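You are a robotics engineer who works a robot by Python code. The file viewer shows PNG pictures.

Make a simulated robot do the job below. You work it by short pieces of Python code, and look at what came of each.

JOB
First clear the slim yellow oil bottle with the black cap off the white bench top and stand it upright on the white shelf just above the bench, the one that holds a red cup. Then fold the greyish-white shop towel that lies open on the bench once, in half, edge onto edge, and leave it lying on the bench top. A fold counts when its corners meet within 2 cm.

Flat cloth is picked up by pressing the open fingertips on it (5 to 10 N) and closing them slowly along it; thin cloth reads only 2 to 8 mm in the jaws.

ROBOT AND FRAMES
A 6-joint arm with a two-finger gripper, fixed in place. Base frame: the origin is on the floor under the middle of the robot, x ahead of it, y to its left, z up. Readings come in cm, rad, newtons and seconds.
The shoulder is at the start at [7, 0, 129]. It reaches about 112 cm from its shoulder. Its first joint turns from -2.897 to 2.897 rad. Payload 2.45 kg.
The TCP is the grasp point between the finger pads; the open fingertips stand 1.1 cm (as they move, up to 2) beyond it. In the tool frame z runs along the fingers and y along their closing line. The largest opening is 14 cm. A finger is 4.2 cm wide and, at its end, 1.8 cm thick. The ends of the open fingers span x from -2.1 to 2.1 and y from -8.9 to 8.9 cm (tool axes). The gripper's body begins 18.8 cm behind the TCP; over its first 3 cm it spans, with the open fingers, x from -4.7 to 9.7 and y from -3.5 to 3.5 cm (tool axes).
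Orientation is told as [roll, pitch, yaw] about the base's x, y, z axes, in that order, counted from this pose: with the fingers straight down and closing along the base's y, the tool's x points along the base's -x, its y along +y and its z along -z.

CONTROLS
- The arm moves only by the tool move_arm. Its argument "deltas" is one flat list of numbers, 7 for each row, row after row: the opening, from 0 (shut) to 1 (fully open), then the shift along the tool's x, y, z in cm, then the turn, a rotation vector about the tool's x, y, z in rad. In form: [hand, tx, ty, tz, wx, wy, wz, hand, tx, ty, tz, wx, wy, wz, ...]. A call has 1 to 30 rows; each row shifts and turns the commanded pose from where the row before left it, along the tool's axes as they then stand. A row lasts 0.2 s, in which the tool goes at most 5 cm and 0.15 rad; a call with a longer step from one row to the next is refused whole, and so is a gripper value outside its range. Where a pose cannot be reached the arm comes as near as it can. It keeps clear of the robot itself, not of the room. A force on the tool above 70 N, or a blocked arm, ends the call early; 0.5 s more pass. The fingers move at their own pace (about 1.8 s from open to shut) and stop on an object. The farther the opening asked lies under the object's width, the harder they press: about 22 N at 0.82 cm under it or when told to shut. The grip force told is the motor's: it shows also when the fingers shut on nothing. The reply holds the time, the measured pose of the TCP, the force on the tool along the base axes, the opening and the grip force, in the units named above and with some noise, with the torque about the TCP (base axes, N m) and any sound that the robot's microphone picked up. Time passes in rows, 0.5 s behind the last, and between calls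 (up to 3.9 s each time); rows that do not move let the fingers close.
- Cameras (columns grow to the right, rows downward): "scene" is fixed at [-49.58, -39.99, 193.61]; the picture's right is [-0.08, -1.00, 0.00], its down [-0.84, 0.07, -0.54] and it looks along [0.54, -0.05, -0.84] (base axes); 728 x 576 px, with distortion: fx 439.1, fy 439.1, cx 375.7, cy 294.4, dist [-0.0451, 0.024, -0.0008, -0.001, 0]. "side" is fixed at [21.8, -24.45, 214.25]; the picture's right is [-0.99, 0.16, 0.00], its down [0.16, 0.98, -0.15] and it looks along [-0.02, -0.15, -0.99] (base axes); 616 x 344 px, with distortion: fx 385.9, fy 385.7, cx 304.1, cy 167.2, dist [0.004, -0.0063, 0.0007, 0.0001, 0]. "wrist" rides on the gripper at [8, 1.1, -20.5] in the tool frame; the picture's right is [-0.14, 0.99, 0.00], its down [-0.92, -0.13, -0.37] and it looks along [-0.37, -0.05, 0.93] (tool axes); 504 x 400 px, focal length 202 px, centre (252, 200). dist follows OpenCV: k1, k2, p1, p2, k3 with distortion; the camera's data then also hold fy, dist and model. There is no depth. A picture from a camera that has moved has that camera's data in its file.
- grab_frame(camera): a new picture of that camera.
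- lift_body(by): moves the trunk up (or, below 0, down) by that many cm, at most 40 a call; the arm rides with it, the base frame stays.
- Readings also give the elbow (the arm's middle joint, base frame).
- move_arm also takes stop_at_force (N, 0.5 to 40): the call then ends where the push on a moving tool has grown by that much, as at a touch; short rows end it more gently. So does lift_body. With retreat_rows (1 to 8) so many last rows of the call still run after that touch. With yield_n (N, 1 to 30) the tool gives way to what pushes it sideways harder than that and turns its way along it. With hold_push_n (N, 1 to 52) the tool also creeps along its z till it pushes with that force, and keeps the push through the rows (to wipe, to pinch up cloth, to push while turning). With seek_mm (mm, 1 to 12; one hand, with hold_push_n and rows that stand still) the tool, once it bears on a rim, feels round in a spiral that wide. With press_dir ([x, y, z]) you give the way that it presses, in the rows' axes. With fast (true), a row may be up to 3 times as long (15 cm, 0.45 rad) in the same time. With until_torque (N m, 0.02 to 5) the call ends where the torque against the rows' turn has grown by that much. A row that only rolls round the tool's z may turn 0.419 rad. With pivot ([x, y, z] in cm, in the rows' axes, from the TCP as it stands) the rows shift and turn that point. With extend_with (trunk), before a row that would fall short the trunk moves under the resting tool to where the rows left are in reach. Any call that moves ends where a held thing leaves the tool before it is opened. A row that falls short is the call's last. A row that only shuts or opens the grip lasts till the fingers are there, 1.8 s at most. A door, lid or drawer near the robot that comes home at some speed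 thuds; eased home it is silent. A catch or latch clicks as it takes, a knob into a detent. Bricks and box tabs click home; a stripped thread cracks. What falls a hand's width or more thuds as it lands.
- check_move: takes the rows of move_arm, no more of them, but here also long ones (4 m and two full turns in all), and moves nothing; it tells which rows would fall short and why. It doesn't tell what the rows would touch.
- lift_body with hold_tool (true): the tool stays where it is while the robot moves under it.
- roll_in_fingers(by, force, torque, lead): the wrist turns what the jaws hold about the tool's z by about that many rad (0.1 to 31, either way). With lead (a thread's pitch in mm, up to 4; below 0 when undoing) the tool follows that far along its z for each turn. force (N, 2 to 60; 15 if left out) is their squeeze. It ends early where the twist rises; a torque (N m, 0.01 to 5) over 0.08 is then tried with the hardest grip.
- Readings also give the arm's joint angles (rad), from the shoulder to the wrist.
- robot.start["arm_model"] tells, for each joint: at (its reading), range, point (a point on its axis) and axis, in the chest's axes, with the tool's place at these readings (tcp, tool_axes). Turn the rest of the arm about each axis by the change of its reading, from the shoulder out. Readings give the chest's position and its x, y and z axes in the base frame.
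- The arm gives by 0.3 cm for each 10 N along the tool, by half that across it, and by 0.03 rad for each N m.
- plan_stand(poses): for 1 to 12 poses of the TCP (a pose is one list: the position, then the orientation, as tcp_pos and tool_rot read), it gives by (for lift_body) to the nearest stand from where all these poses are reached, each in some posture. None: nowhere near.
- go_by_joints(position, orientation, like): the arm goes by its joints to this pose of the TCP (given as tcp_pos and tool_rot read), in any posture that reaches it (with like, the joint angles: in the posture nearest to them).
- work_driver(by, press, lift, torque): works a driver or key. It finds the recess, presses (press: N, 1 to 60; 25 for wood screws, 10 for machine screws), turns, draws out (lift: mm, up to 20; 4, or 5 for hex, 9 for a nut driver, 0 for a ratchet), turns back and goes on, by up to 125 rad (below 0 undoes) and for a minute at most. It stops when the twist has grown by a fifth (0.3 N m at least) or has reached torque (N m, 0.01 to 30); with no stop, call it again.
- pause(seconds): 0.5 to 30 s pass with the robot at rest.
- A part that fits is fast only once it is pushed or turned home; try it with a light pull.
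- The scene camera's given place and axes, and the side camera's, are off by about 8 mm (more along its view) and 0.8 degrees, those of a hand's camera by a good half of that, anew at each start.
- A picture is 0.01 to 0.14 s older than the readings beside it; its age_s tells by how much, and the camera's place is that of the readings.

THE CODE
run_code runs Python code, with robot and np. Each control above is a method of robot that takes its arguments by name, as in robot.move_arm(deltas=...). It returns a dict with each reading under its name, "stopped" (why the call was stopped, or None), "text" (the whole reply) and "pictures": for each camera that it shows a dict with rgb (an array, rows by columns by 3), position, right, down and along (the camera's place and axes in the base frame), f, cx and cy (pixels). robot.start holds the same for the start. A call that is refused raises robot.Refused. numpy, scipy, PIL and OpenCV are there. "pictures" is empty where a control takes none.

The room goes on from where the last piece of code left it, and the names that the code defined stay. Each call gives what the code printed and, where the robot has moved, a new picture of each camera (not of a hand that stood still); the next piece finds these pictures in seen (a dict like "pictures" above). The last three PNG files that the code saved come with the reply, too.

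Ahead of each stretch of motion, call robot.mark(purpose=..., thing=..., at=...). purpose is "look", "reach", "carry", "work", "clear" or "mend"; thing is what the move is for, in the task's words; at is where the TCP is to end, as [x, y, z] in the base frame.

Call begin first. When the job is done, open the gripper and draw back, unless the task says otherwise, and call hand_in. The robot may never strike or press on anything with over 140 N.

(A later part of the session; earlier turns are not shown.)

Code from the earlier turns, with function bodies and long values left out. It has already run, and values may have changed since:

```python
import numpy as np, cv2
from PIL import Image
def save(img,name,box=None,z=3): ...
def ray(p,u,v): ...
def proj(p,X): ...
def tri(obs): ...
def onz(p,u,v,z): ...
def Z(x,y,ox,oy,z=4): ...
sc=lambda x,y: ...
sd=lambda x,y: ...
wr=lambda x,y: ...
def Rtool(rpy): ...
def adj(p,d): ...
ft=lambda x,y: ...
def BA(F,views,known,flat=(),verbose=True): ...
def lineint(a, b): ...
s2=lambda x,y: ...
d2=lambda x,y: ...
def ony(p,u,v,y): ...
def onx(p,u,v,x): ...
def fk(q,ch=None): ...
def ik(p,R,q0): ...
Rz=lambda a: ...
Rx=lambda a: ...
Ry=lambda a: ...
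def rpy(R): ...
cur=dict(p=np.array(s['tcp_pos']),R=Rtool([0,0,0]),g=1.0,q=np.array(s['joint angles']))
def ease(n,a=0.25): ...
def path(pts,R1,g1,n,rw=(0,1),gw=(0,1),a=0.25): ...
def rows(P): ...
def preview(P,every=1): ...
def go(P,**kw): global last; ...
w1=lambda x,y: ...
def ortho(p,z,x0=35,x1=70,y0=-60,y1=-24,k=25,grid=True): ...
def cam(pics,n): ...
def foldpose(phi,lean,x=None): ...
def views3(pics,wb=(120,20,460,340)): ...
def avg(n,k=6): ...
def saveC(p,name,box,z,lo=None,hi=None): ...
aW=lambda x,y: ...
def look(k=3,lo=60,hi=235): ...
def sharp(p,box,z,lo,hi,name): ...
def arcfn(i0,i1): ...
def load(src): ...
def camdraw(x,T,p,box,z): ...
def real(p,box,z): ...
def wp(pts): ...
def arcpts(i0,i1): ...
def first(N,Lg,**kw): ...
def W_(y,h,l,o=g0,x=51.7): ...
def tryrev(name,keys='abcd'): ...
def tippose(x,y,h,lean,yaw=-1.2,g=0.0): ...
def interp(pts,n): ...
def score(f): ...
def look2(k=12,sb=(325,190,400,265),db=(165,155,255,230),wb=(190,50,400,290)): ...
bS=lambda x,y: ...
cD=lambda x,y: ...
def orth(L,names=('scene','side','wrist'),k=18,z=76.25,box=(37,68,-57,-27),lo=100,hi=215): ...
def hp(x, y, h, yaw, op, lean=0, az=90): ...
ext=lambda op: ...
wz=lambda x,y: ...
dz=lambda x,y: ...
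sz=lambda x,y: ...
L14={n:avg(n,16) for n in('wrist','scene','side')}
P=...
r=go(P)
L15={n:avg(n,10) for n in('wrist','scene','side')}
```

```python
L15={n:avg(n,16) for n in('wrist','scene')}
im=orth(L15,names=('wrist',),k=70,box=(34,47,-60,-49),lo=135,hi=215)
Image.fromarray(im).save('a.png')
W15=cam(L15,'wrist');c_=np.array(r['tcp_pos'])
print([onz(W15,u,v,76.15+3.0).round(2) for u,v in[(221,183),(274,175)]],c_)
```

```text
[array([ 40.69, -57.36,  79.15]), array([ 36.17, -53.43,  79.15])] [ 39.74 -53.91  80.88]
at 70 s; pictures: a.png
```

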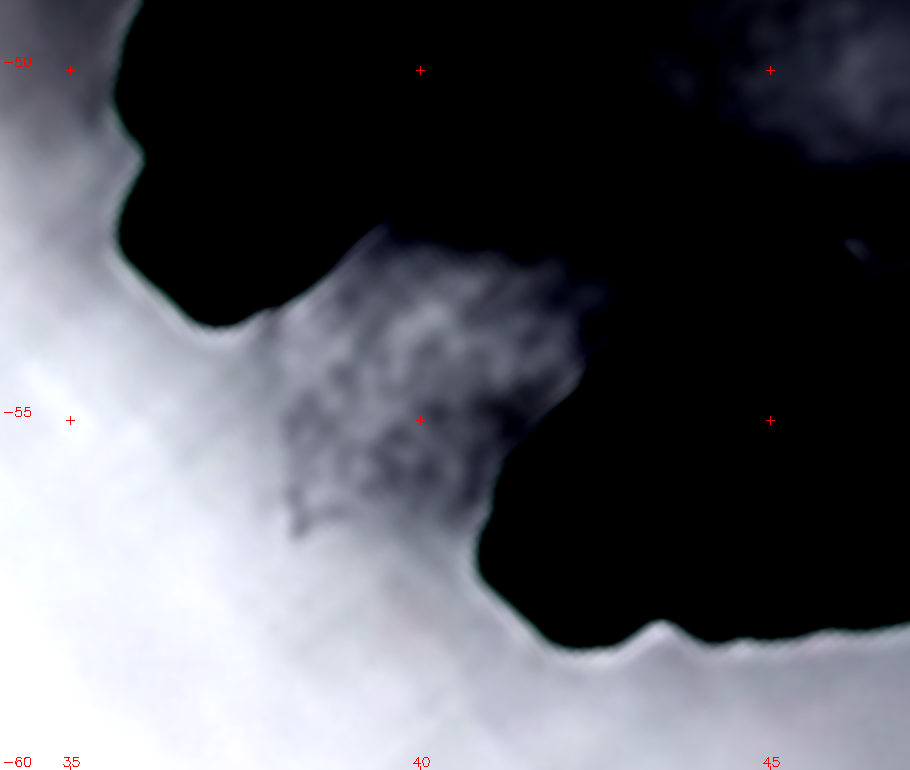

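```python
robot.mark(purpose='reach',thing='shop towel, near rear corner',at=[40.45,-54.25,78.1])
r=go([hp(40.2,-54.15,1.9,48,3.3),hp(40.45,-54.3,0.75,48,3.3)])
P=[hp(40.45,-54.3,0.75,48,3.3)]*5+[hp(40.45,-54.3,0.75,48,g) for g in [2.8,2.3,1.8,1.3,0.8,0.4,0,0]]
robot.mark(purpose='work',thing='shop towel, near rear corner',at=[40.45,-54.25,78.1])
r=go(P,hold_push_n=7)
L16={n:avg(n,10) for n in('wrist','scene','side')}
saveC(L16['wrist'],'b.png',(190,130,320,260),6,60,225)
Image.fromarray(orth(L16,names=('scene','side','wrist'),k=17,box=(32,66,-61,-29),lo=(120,110,100),hi=(225,235,225))).save('a.png')
```

```text
clock: 71.3
tcp_pos: [40.37, -54.35, 78.75]
tool_rot: [0.007, 0.001, 0.84]
wrist_force: [-0.3, -0.3, 0.0]
moment: [-0.05, -0.03, 0.01]
opening: 3.3
gripper_force: 0.2
joint angles: [1.018, 1.18, 0.0, 1.398, -0.005, 0.567, -1.852]
elbow: [27.73, -34.0, 141.05]
joints allow a turn about the tool's z of: [4.887, -1.047]
trunk travel left (down, up): [-10.0, 13.0]
chest position: [3.98, 0.11, 129.03]
chest axes: [[1.0, 0.0, 0.0], [0.0, 1.0, -0.0002], [0.0, 0.0002, 1.0]]
cmd [ 40.45 -54.3   78.9 ] [0.    0.    0.838]
clock: 79.8
tcp_pos: [40.37, -54.3, 78.1]
tool_rot: [0.002, 0.002, 0.831]
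wrist_force: [-1.0, 0.6, 6.6]
mean force: [-0.83, 1.03, 6.38]
moment: [0.12, 0.05, 0.02]
opening: 0.25
gripper_force: 6.7
joint angles: [1.019, 1.196, 0.0, 1.389, -0.002, 0.56, -1.852]
elbow: [27.97, -34.21, 140.49]
joints allow a turn about the tool's z of: [4.887, -1.047]
trunk travel left (down, up): [-10.0, 13.0]
chest position: [3.95, 0.13, 129.03]
chest axes: [[1.0, 0.0, 0.0003], [0.0, 1.0, -0.0004], [-0.0003, 0.0004, 1.0]]
cmd [ 40.37 -54.3   78.1 ] [0.    0.    0.838]
at 80 s; pictures: scene, wrist, side, b.png, a.png
```

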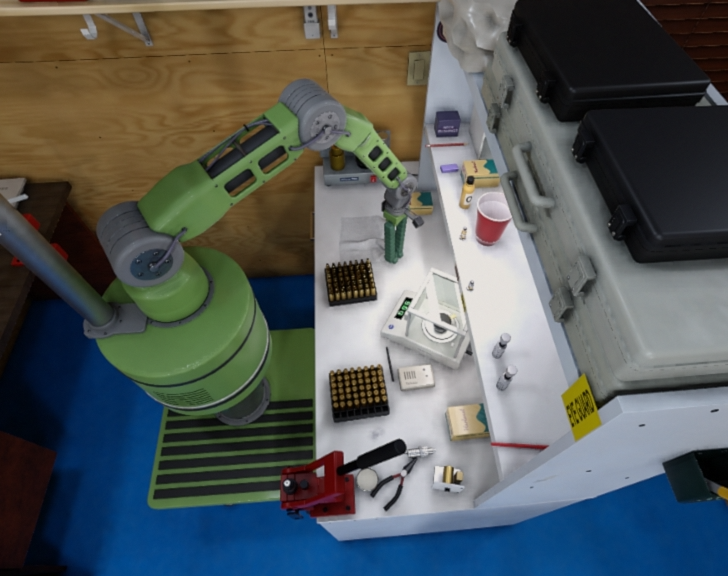

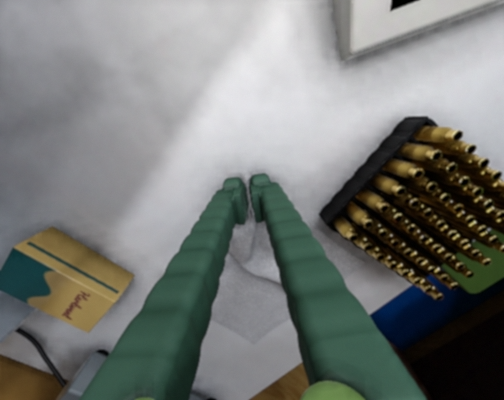

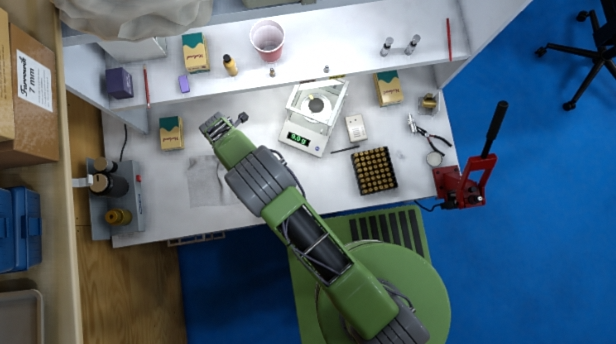

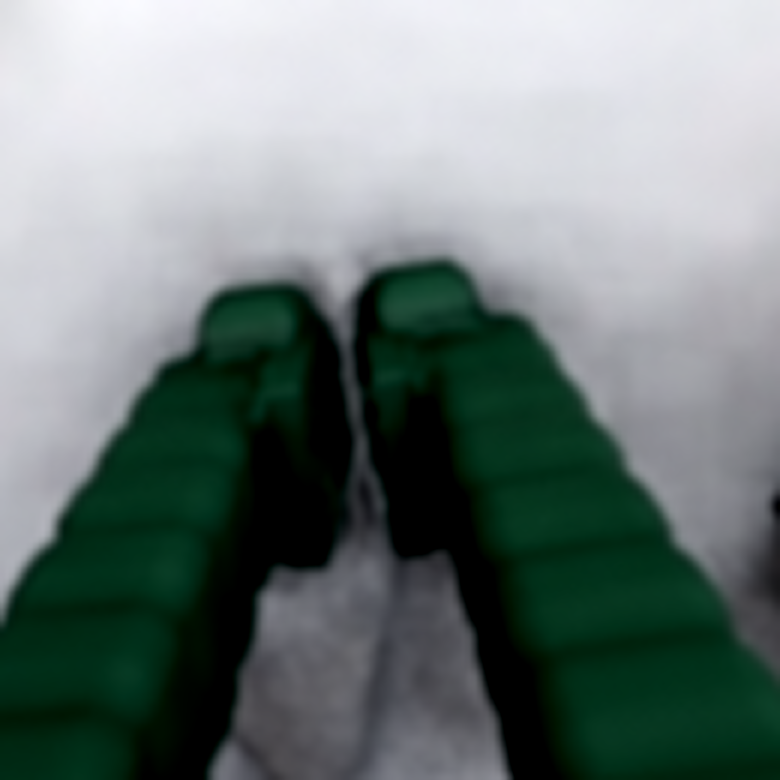

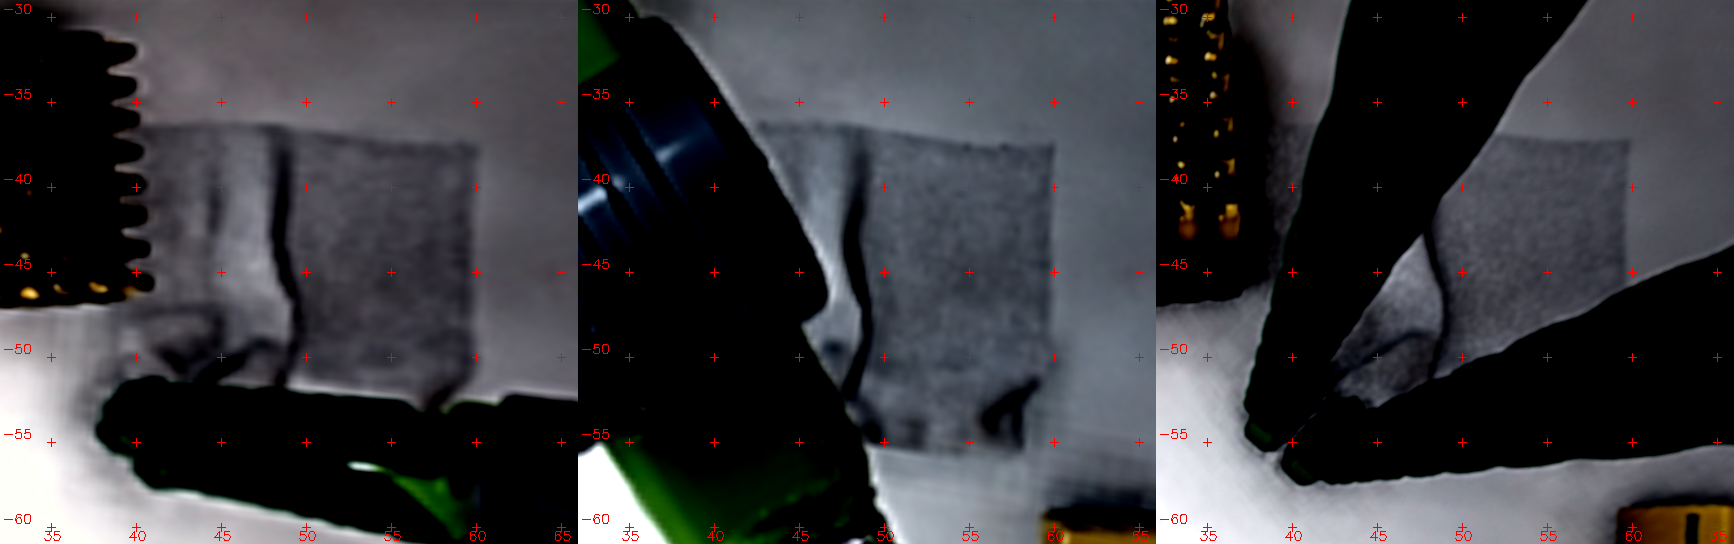

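```python
cur['p']=np.array([40.45,-54.3,77.95])
wpts=[[40.45,-54.3,0,48,0],[40.6,-53.4,3.4,42,6],[40.9,-50.8,6.2,26,17],[41.1,-46.8,7.3,5,29],[41.1,-42.8,6.4,-16,41],[40.9,-40.0,4.8,-31,50],[40.75,-38.8,3.6,-38,55]]
PC=[hp(x,y,h,yw,0,ln,yw+90) for x,y,h,yw,ln in interp(wpts,21)]
q=preview(PC,2)
print(robot.check_move(deltas=rows(PC))['text'])
```

```text
max step 1.36 0.127
0 [ 40.4 -54.2  79.2] q [ 1.02  1.16  1.44  0.01  0.52 -1.85] el [ 28. -34. 142.] wr [ 40. -54. 111.] cam [ 34. -59. 100.] 0.0
2 [ 40.5 -53.5  81.1] q [ 1.02  1.09  1.56  0.04  0.41 -1.81] el [ 27. -33. 145.] wr [ 39. -51. 113.] cam [ 33. -57. 101.] 0.0
4 [ 40.5 -52.2  82.9] q [ 1.01  1.01  1.72  0.05  0.24 -1.69] el [ 27. -31. 148.] wr [ 37. -48. 114.] cam [ 31. -53. 103.] 0.0
6 [ 40.6 -50.3  84.3] q [ 0.96  0.94  1.9  -1.32  0.05 -0.1 ] el [ 28. -29. 150.] wr [ 37. -42. 115.] cam [ 30. -47. 104.] 0.0
8 [ 40.8 -47.8  85. ] q [ 0.86  0.92  2.03 -2.34  0.25  1.22] el [ 30. -27. 151.] wr [ 38. -35. 114.] cam [ 31. -41. 103.] 0.0
10 [ 41.1 -45.2  85.1] q [ 0.71  0.94  2.09 -2.15  0.47  1.38] el [ 34. -23. 150.] wr [ 41. -29. 113.] cam [ 33. -34. 102.] 0.0
12 [ 41.3 -42.6  84.5] q [ 0.55  1.01  2.05 -1.84  0.63  1.44] el [ 39. -20. 148.] wr [ 45. -23. 110.] cam [ 36. -28. 100.] 0.0
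14 [ 41.6 -40.6  83.6] q [ 0.44  1.1   1.94 -1.53  0.76  1.42] el [ 42. -16. 144.] wr [ 50. -20. 107.] cam [ 39. -24.  98.] 0.0
16 [ 41.7 -39.   82.5] q [ 0.37  1.19  1.8  -1.3   0.89  1.37] el [ 44. -14. 141.] wr [ 54. -18. 103.] cam [ 43. -21.  95.] 0.0
18 [ 41.7 -38.   81.6] q [ 0.34  1.26  1.69 -1.17  0.98  1.34] el [ 46. -13. 138.] wr [ 56. -17. 101.] cam [ 45. -20.  93.] 0.0
20 [ 41.8 -37.5  80.9] q [ 0.32  1.31  1.61 -1.1   1.05  1.33] el [ 46. -13. 136.] wr [ 58. -17.  99.] cam [ 46. -19.  92.] 0.0
would fall short: row 7, 8, 9, 10, 11, 12, 13 (row 7: the arm can't take that pose from this posture; short by 0.4 cm and 0.035 rad; another posture of the arm reaches the last pose; with extend_with the robot looks for a place from which the rows are in reach)
at 80 s; pictures: scene, wrist, side
```

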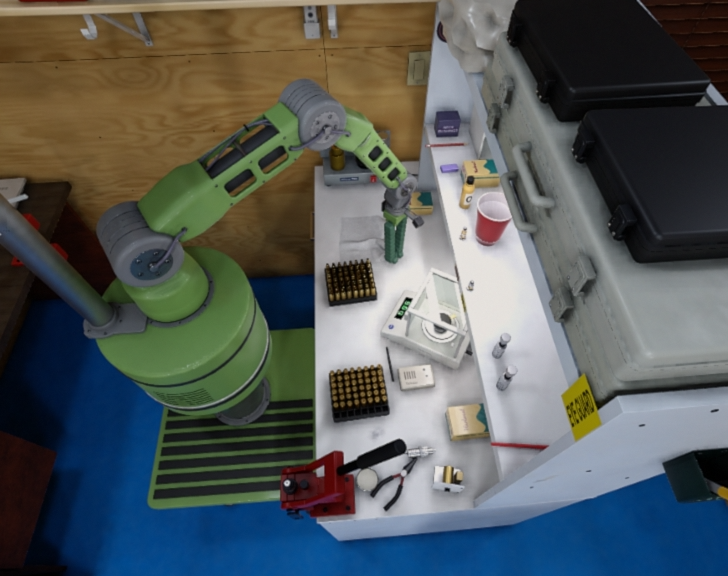

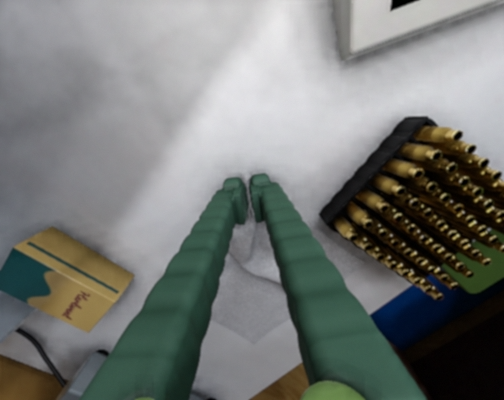

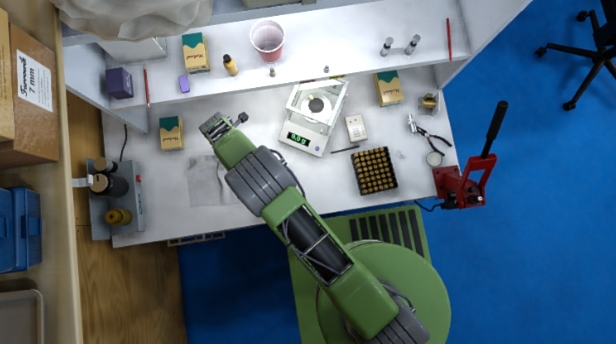

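```python
PC=[hp(x,y,h,yw,0,ln,52) for x,y,h,yw,ln in interp(wpts,21)]
q=preview(PC,4)
ck=robot.check_move(deltas=rows(PC))['text'];print(ck)
if 'every row' in ck:
    robot.mark(purpose='work',thing='shop towel, near rear corner',at=PC[-1][0].round(1).tolist())
    r=go(PC)
    L17={n:avg(n,10) for n in('wrist','scene','side')}
    saveC(L17['wrist'],'b.png',(170,110,350,290),5,40,225)
    Image.fromarray(orth(L17,names=('scene','side'),k=24,box=(32,66,-59,-29),lo=(110,100),hi=(225,235))).save('a.png')
```

```text
max step 1.32 0.127
0 [ 40.5 -54.2  79.2] q [ 1.01  1.17  1.42 -0.04  0.55 -1.8 ] el [ 28. -34. 142.] wr [ 41. -54. 111.] cam [ 35. -59. 100.] 0.0
4 [ 40.9 -52.2  82.9] q [ 0.91  1.06  1.56 -0.37  0.5  -1.22] el [ 31. -30. 146.] wr [ 44. -48. 114.] cam [ 36. -53. 104.] 0.0
8 [ 41.5 -48.   85. ] q [ 0.73  1.01  1.7  -0.85  0.57 -0.22] el [ 35. -25. 148.] wr [ 49. -38. 114.] cam [ 39. -42. 106.] 0.0
12 [ 41.9 -42.9  84.5] q [ 0.53  1.08  1.74 -1.08  0.76  0.63] el [ 40. -19. 145.] wr [ 54. -27. 110.] cam [ 42. -30. 102.] 0.0
16 [ 41.9 -39.1  82.5] q [ 0.38  1.22  1.68 -1.11  0.95  1.13] el [ 44. -15. 140.] wr [ 57. -20. 103.] cam [ 45. -22.  96.] 0.0
20 [ 41.8 -37.5  80.9] q [ 0.32  1.31  1.61 -1.1   1.05  1.33] el [ 46. -13. 136.] wr [ 58. -17.  99.] cam [ 46. -19.  92.] 0.0
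every row is in reach
clock: 84.5
tcp_pos: [41.79, -37.54, 80.65]
tool_rot: [-0.96, 0.0, -0.661]
wrist_force: [0.0, 0.4, -0.4]
moment: [-0.04, 0.01, 0.05]
opening: 0.25
gripper_force: 6.7
joint angles: [0.319, 1.312, 0.0, 1.611, -1.103, 1.045, 1.333]
elbow: [46.33, -13.01, 136.09]
joints allow a turn about the tool's z of: [1.571, -4.189]
trunk travel left (down, up): [-10.0, 13.0]
chest position: [3.97, 0.09, 129.03]
chest axes: [[1.0, 0.0, 0.0001], [0.0, 1.0, 0.0], [-0.0001, 0.0, 1.0]]
cmd [ 41.76 -37.51  80.9 ] [-0.96   0.    -0.663]
at 85 s; pictures: scene, wrist, side, b.png, a.png
```

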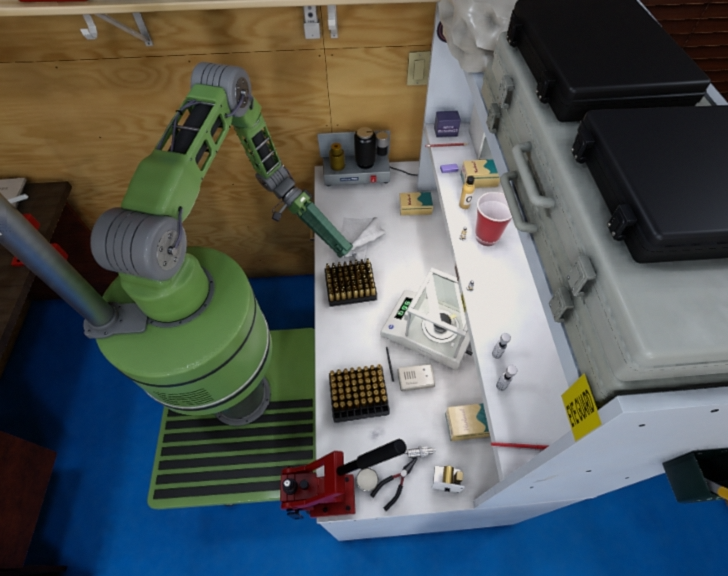

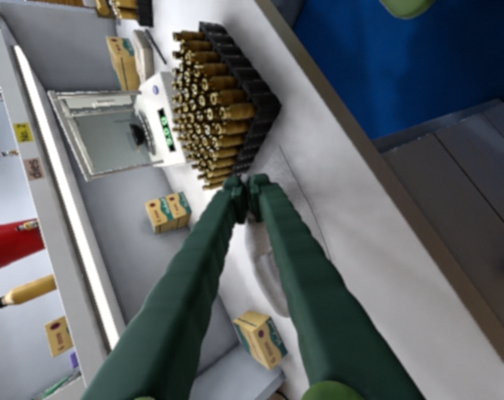

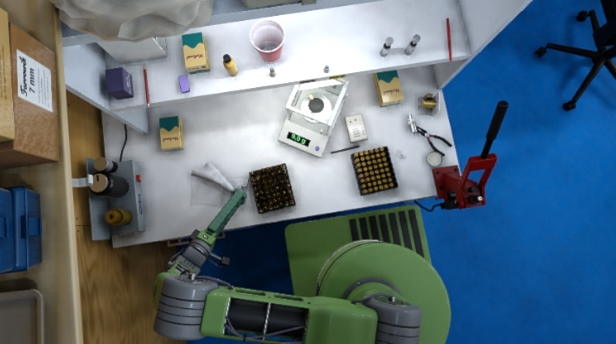

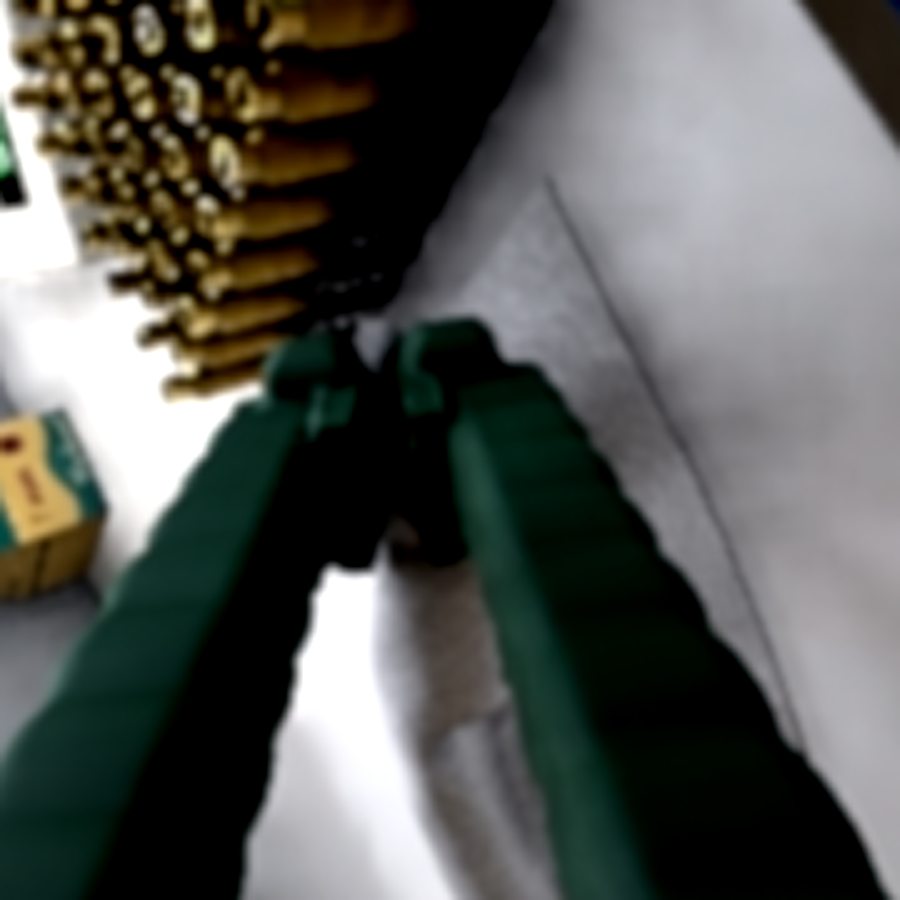

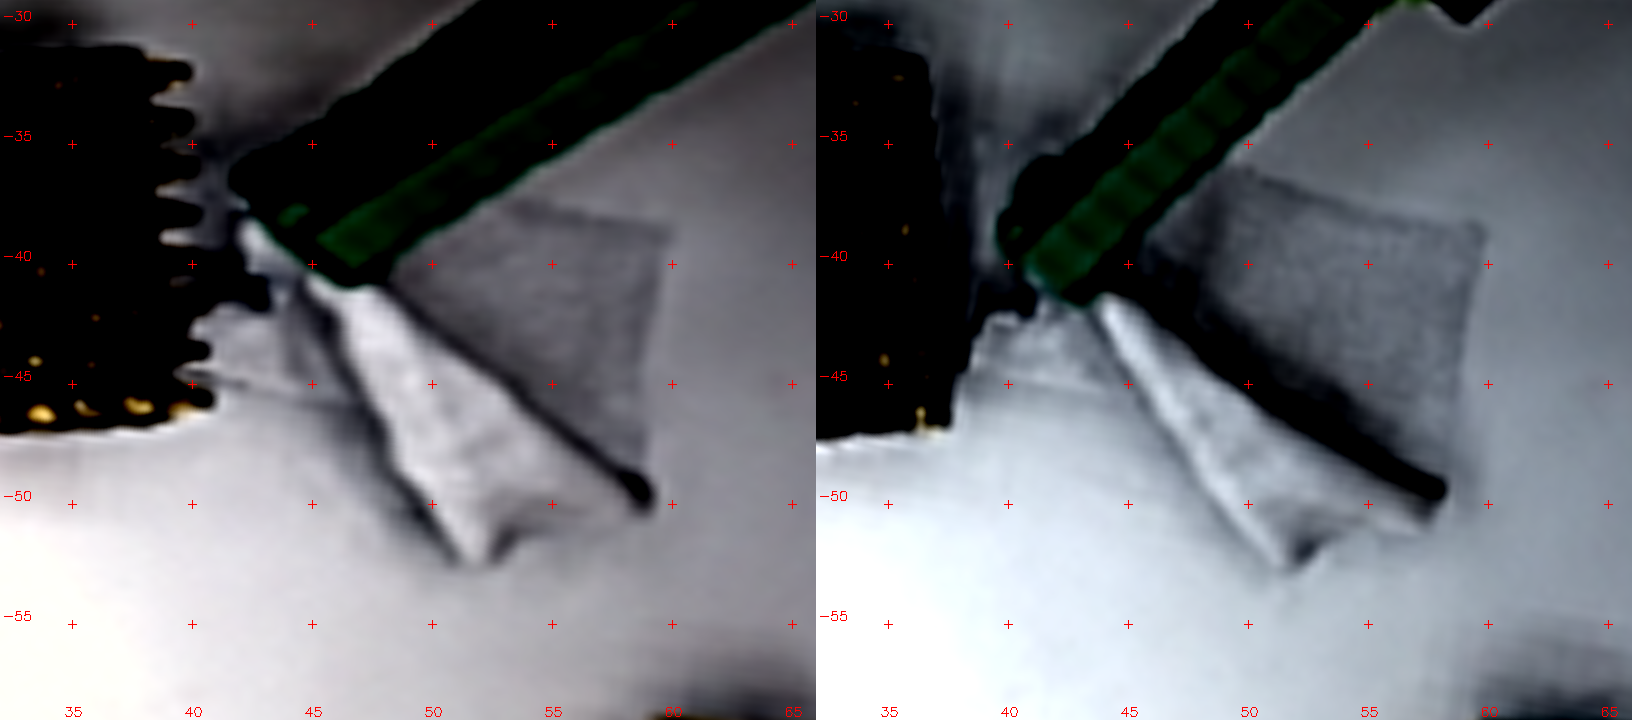

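```python
L17={n:avg(n,16) for n in('wrist','scene','side')}
W17=cam(L17,'wrist');wz=lambda x,y:Z(x,y,170,110,5)
print('F1',onz(W17,*wz(548,178),76.3),'edge',onz(W17,*wz(800,745),76.3),onz(W17,*wz(440,310),76.3))
saveC(L17['wrist'],'a.png',(220,135,300,215),11,15,170)
saveC(L17['scene'],'b.png',(332,225,378,271),18,30,225)
saveC(L17['side'],'c.png',(215,170,261,216),18,20,225)
tipc=np.array(r['tcp_pos'])+2*Rtool(r['tool_rot'])[:,2];print(tipc,tipc+2.4*Rtool(r['tool_rot'])[:,0])
```

```text
F1 [ 37.99605342 -33.98064152  76.3       ] edge [ 50.82136329 -36.07442169  76.3       ] [ 37.89353967 -39.79308081  76.3       ]
[ 40.78418588 -38.83330478  79.50296003] [ 38.88967695 -37.35992909  79.50296003]
at 85 s; pictures: a.png, b.png, c.png
```

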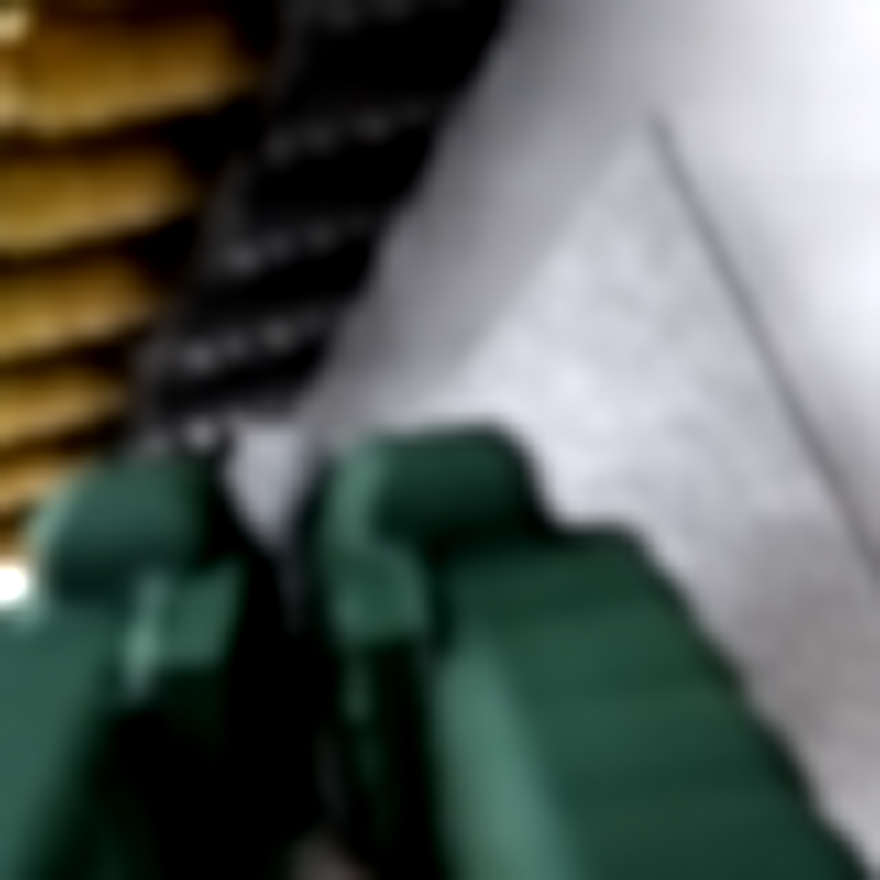

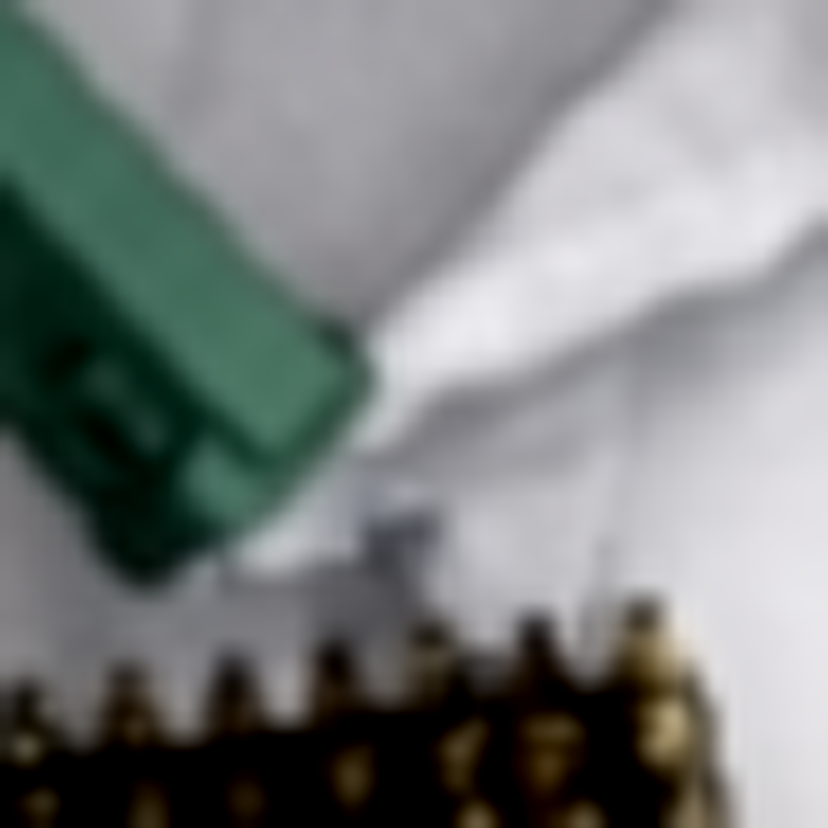

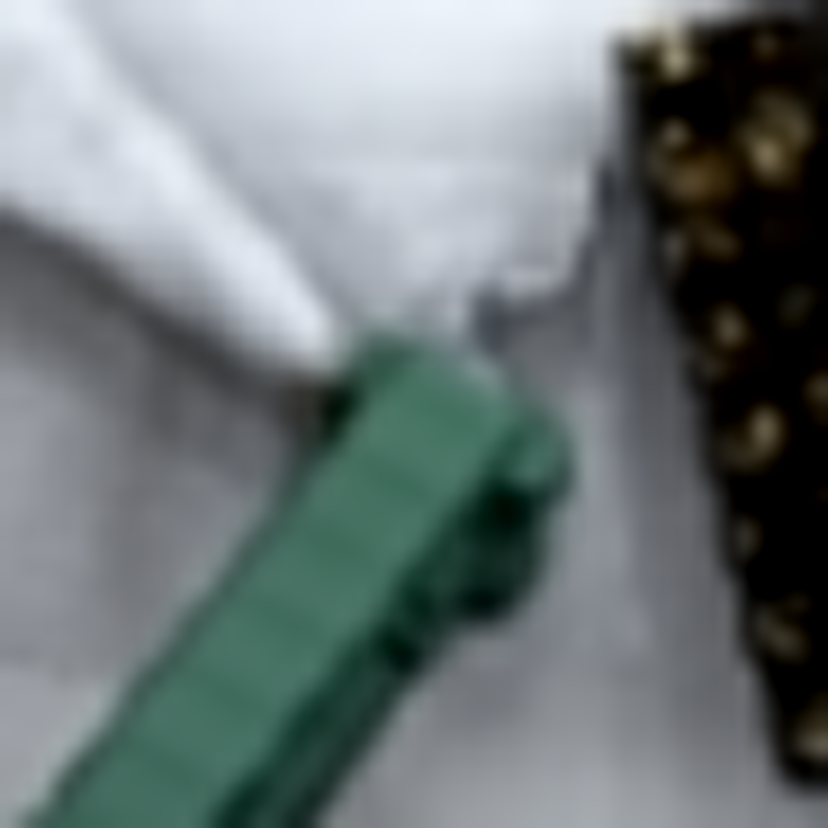

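```python
w0=wpts[-1]
P=[hp(x,y,h,yw,0,ln,52) for x,y,h,yw,ln in interp([w0,[40.55,-37.1,3.45,-40,57],[40.3,-35.7,2.95,-42,59]],6)]
robot.mark(purpose='work',thing='shop towel, near rear corner',at=P[-1][0].round(1).tolist())
r=go(P)
def close3():
    L={n:avg(n,14) for n in('wrist','scene','side')}
    def im(p,box,z,lo,hi):return np.clip((cv2.resize(p['rgb'][box[1]:box[3],box[0]:box[2]],None,fx=z,fy=z,interpolation=cv2.INTER_CUBIC)-lo)/(hi-lo)*255,0,255).astype('u1')
    Image.fromarray(im(L['wrist'],(215,135,315,225),8,15,190)).save('b.png')
    Image.fromarray(orth(L,names=('scene','side'),k=24,box=(33,65,-57,-29),lo=(100,80),hi=(225,235))).save('a.png')
    return L
L18=close3();wz=lambda x,y:Z(x,y,215,135,8)
```

```text
clock: 86.1
tcp_pos: [41.34, -34.41, 79.9]
tool_rot: [-1.031, -0.059, -0.699]
wrist_force: [0.8, 0.7, 0.2]
moment: [-0.02, 0.02, -0.02]
opening: 0.25
gripper_force: 6.5
joint angles: [0.243, 1.372, 0.0, 1.58, -1.059, 1.119, 1.449]
elbow: [47.42, -10.04, 133.49]
joints allow a turn about the tool's z of: [1.571, -4.363]
trunk travel left (down, up): [-10.0, 13.0]
chest position: [3.97, 0.08, 129.03]
chest axes: [[1.0, 0.0, 0.0001], [0.0, 1.0, 0.0], [-0.0001, 0.0, 1.0]]
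cmd [ 41.36 -34.35  80.13] [-1.029 -0.06  -0.699]
at 88 s; pictures: scene, wrist, side, b.png, a.png
```

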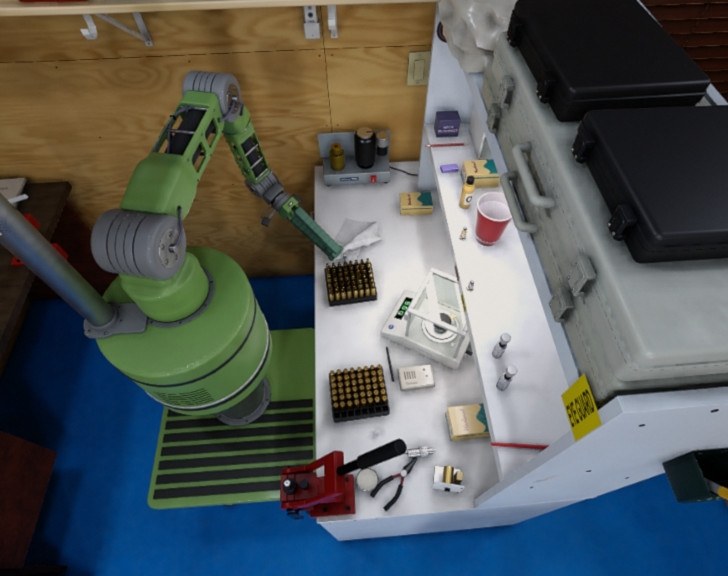

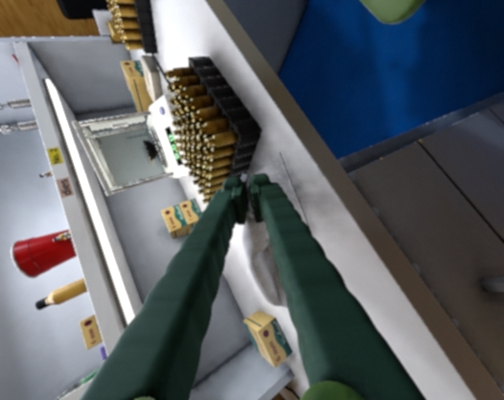

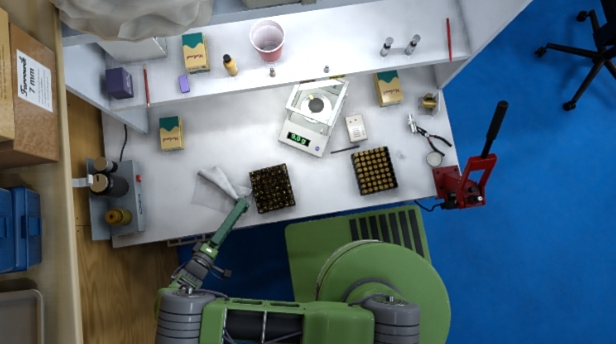

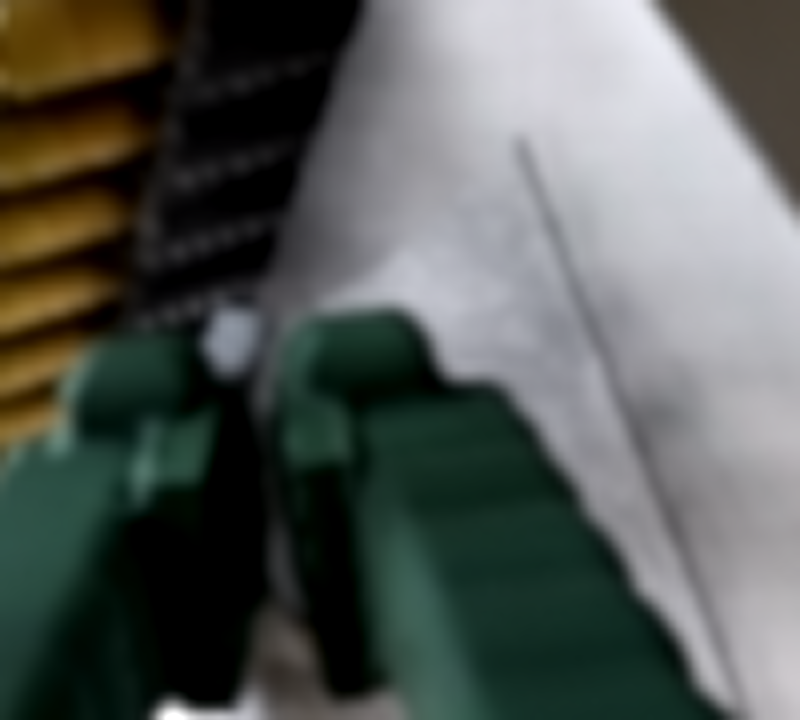

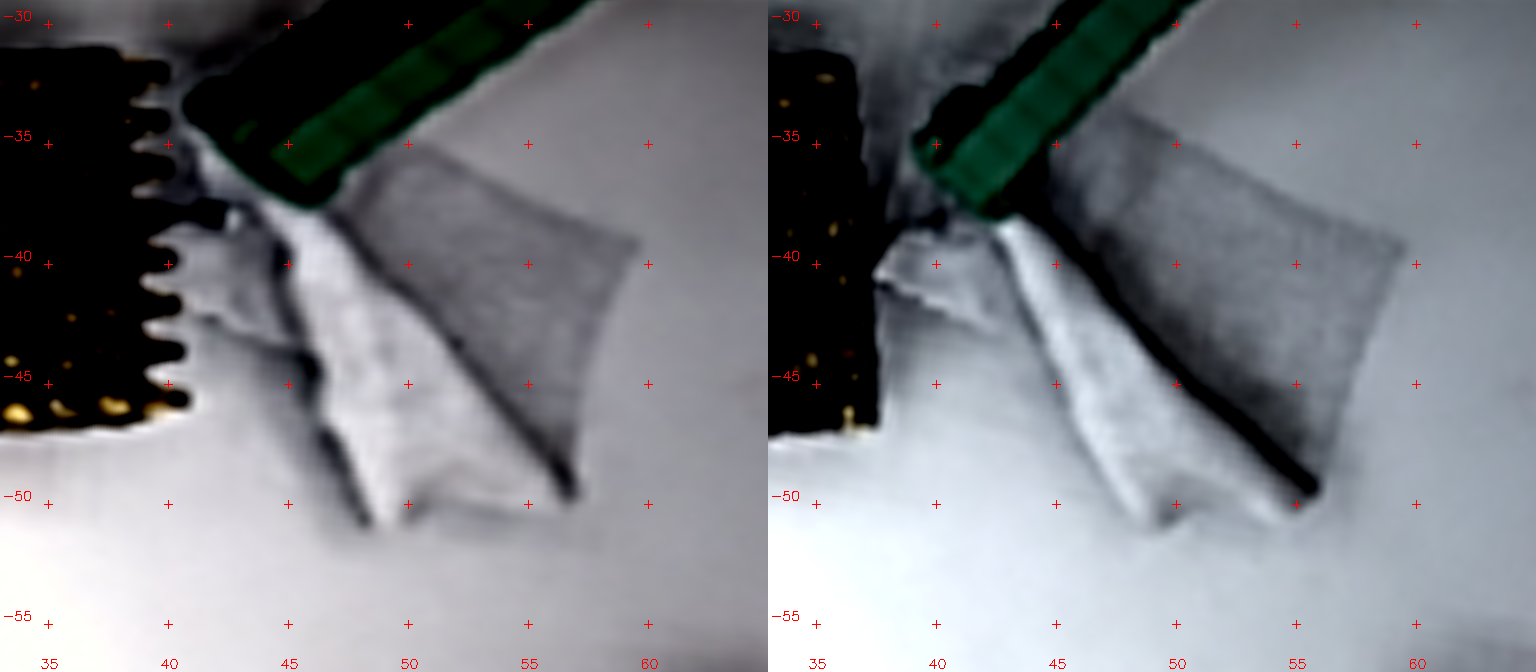

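```python
W18=cam(L18,'wrist')
print('F1',onz(W18,*wz(518,135),76.3),'edge',onz(W18,*wz(745,715),76.3),onz(W18,*wz(390,270),76.3))
print('bench edge',onz(W18,*wz(660,5),76.15),onz(W18,*wz(800,215),76.15))
Image.fromarray(orth(L18,names=('side',),k=55,box=(34,52,-45,-27),lo=50,hi=200)).save('a.png')
```

```text
F1 [ 38.80151439 -30.56970545  76.3       ] edge [ 46.31765138 -32.90310615  76.3       ] [ 38.21884964 -34.71228943  76.3       ]
bench edge [ 39.3192357  -27.57959489  76.15      ] [ 42.12242706 -27.5956111   76.15      ]
at 88 s; pictures: a.png
```

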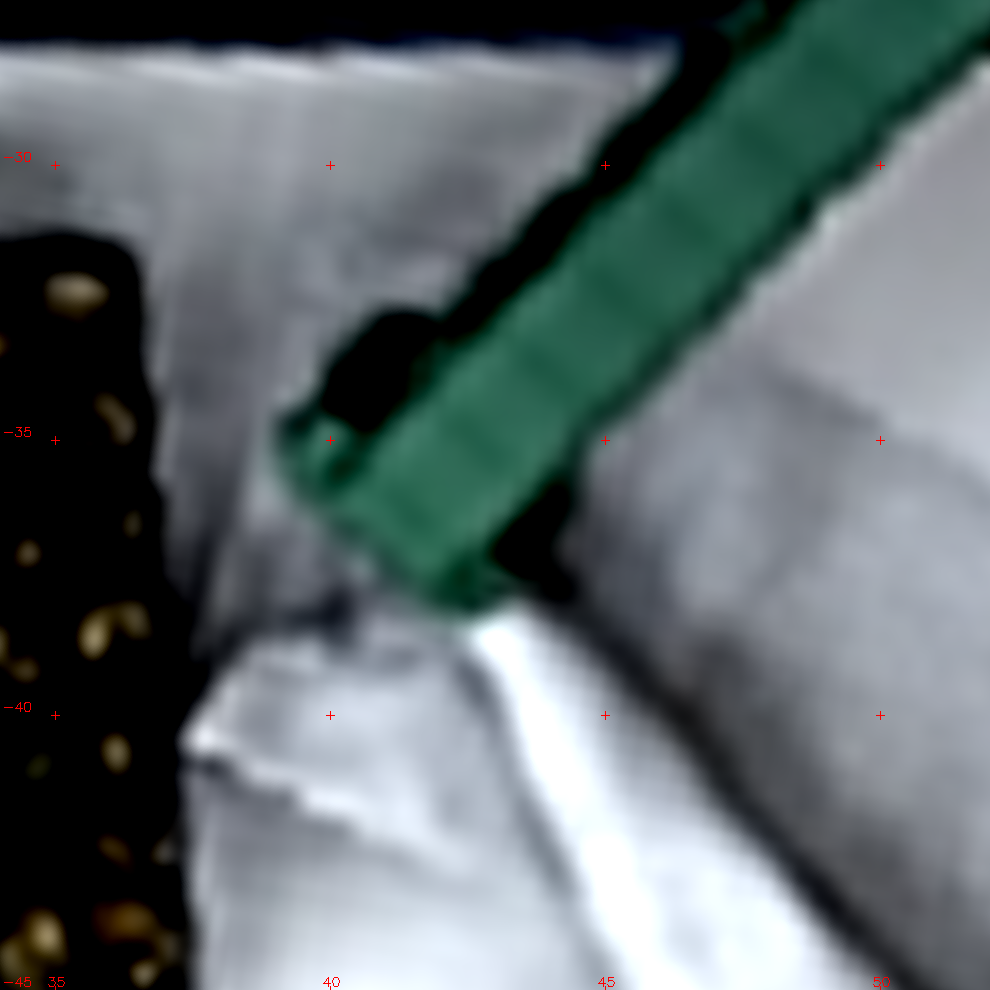

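```python
robot.mark(purpose='clear',thing='shop towel, near rear corner',at=[44,-29,84])
P=[hp(40.15,-35.85,3.3,-42,1.0,59,52),hp(40.0,-36.05,3.75,-42,2.0,59,52),hp(40.0,-36.05,3.75,-42,2.0,59,52)]
P+=[hp(x,y,h,yw,o,ln,52) for x,y,h,yw,o,ln in interp([[40.0,-36.05,3.75,-42,2.0,59],[40.9,-33.9,4.2,-43,2.6,59],[42.2,-31.4,5.6,-46,3.1,57],[43.6,-30.8,8.5,-52,3.3,50]],8)]
r=go(P)
robot.mark(purpose='reach',thing='shop towel, far rear corner',at=[50,-48.5,78.1])
P=[hp(x,y,h,yw,3.3,ln,52) for x,y,h,yw,ln in interp([[43.6,-30.8,8.5,-52,50],[45.6,-35,10.5,-70,34],[48.2,-42.5,9.5,-92,15],[49.8,-47.5,7,-110,0]],14)]
preview(P,5)
r=go(P)
L19={n:avg(n,12) for n in('wrist','scene','side')}
Image.fromarray(orth(L19,names=('scene','wrist'),k=26,box=(33,65,-57,-27),lo=(110,80),hi=(225,225))).save('a.png')
```

```text
clock: 90.6
tcp_pos: [44.49, -29.56, 85.8]
tool_rot: [-0.858, -0.194, -0.82]
wrist_force: [0.5, 0.2, 0.0]
moment: [0.02, 0.06, 0.0]
opening: 3.21
gripper_force: 0.1
joint angles: [0.192, 1.148, 0.0, 1.731, -0.942, 1.009, 1.548]
elbow: [46.33, -7.56, 142.27]
joints allow a turn about the tool's z of: [1.396, -4.538]
trunk travel left (down, up): [-10.0, 13.0]
chest position: [3.99, 0.11, 129.03]
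chest axes: [[1.0, 0.0, -0.0001], [0.0, 1.0, -0.0002], [0.0001, 0.0002, 1.0]]
cmd [ 44.54 -29.59  85.94] [-0.858 -0.186 -0.822]
max step 1.97 0.113
0 [ 44.9 -30.3  86.7] q [ 0.23  1.1   1.75 -0.93  0.97  1.56] el [ 45.  -9. 144.] wr [ 59. -12. 109.] cam [ 50. -12.  98.] 0.24
5 [ 46.9 -36.2  88.3] q [ 0.45  0.95  1.79 -0.82  0.7   1.59] el [ 39. -16. 150.] wr [ 56. -24. 116.] cam [ 52. -21. 103.] 0.24
10 [ 49.1 -44.3  87. ] q [ 0.73  0.98  1.6  -0.3   0.57  1.25] el [ 34. -24. 149.] wr [ 52. -40. 119.] cam [ 53. -34. 106.] 0.24
13 [ 49.8 -47.5  85.2] q [0.84 1.06 1.46 0.   0.63 1.08] el [ 33. -28. 146.] wr [ 50. -47. 117.] cam [ 54. -40. 106.] 0.24
clock: 93.8
tcp_pos: [49.62, -47.38, 85.01]
tool_rot: [0.001, -0.002, -1.919]
wrist_force: [0.9, 0.1, 0.3]
moment: [-0.05, -0.05, -0.01]
opening: 3.21
gripper_force: 0.1
joint angles: [0.84, 1.058, 0.0, 1.464, 0.002, 0.618, 1.077]
elbow: [32.58, -28.04, 145.94]
joints allow a turn about the tool's z of: [1.92, -4.014]
trunk travel left (down, up): [-10.0, 13.0]
chest position: [3.96, 0.12, 129.03]
chest axes: [[1.0, 0.0, 0.0002], [0.0, 1.0, -0.0002], [-0.0002, 0.0002, 1.0]]
cmd [ 49.8  -47.5   85.15] [ 0.    0.   -1.92]
at 94 s; pictures: scene, wrist, side, a.png
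```

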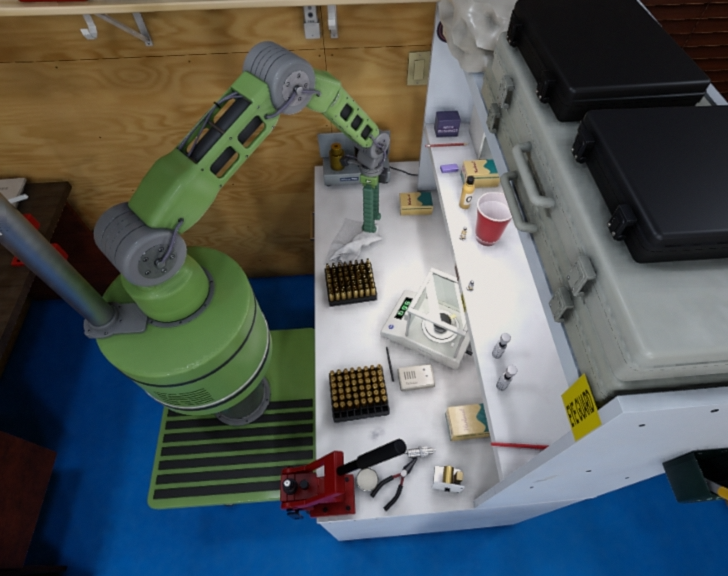

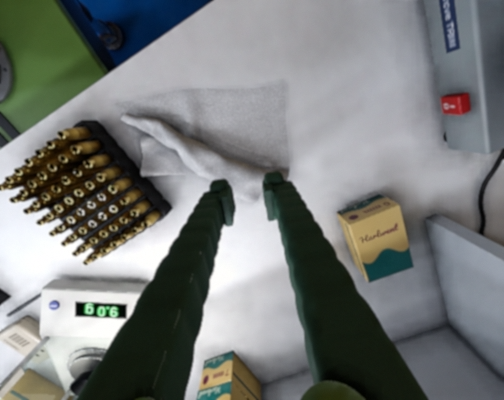

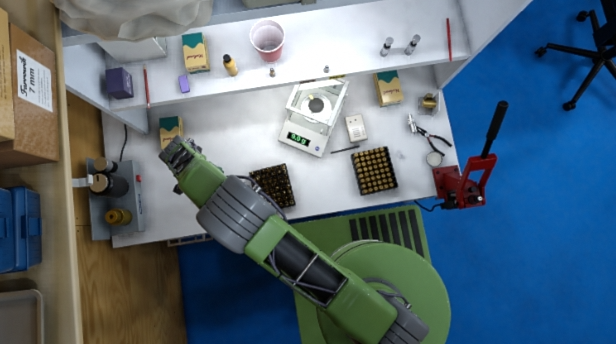

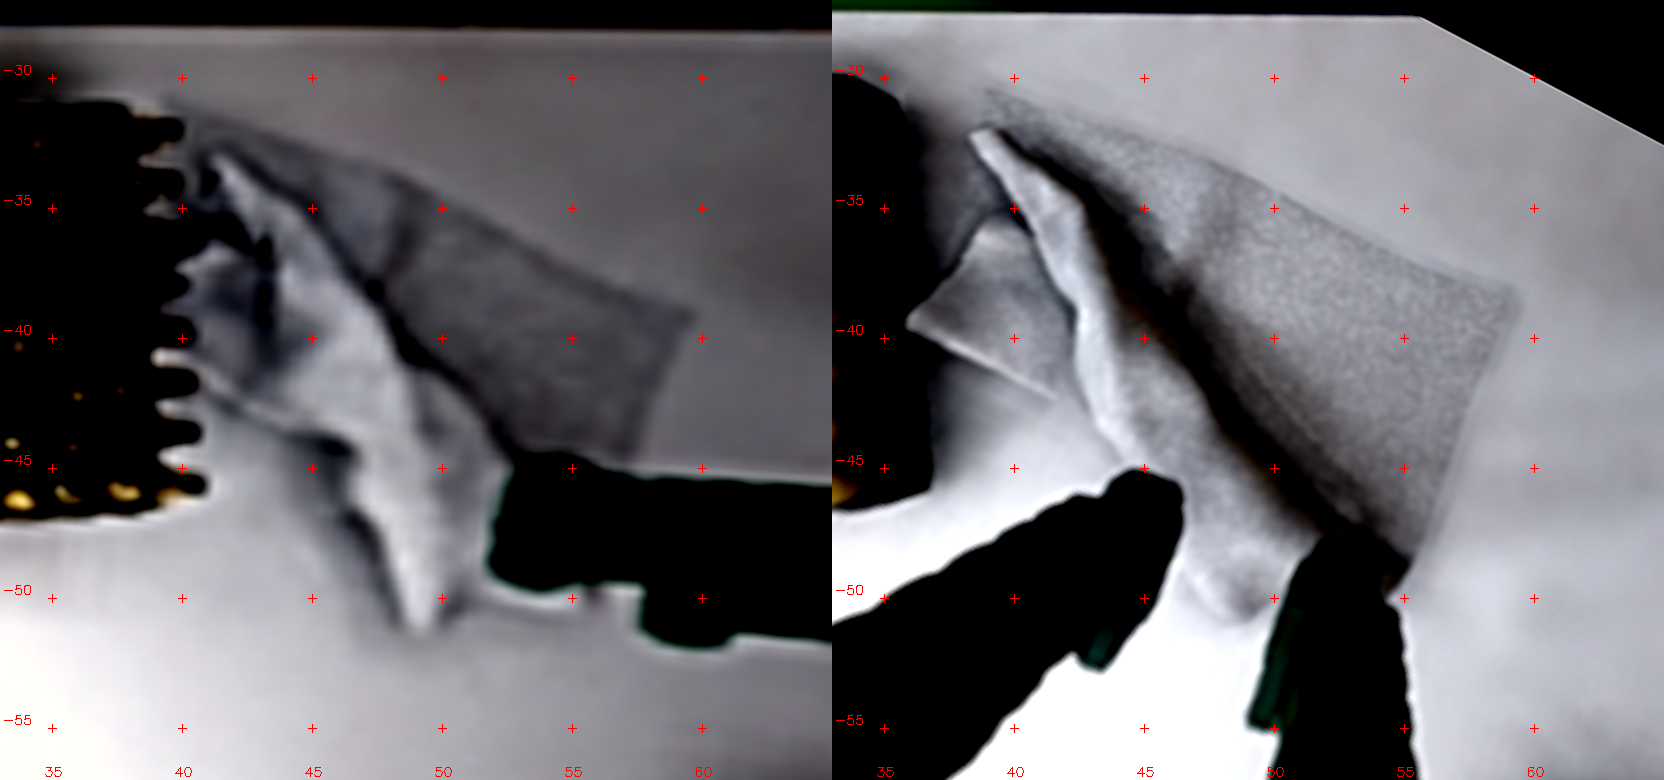

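```python
L19={n:avg(n,20) for n in('wrist','scene')}
saveC(L19['wrist'],'a.png',(105,75,305,215),7,70,235)
saveC(L19['scene'],'b.png',(325,212,390,267),17,90,230)
```

```text
at 94 s; pictures: a.png, b.png
```

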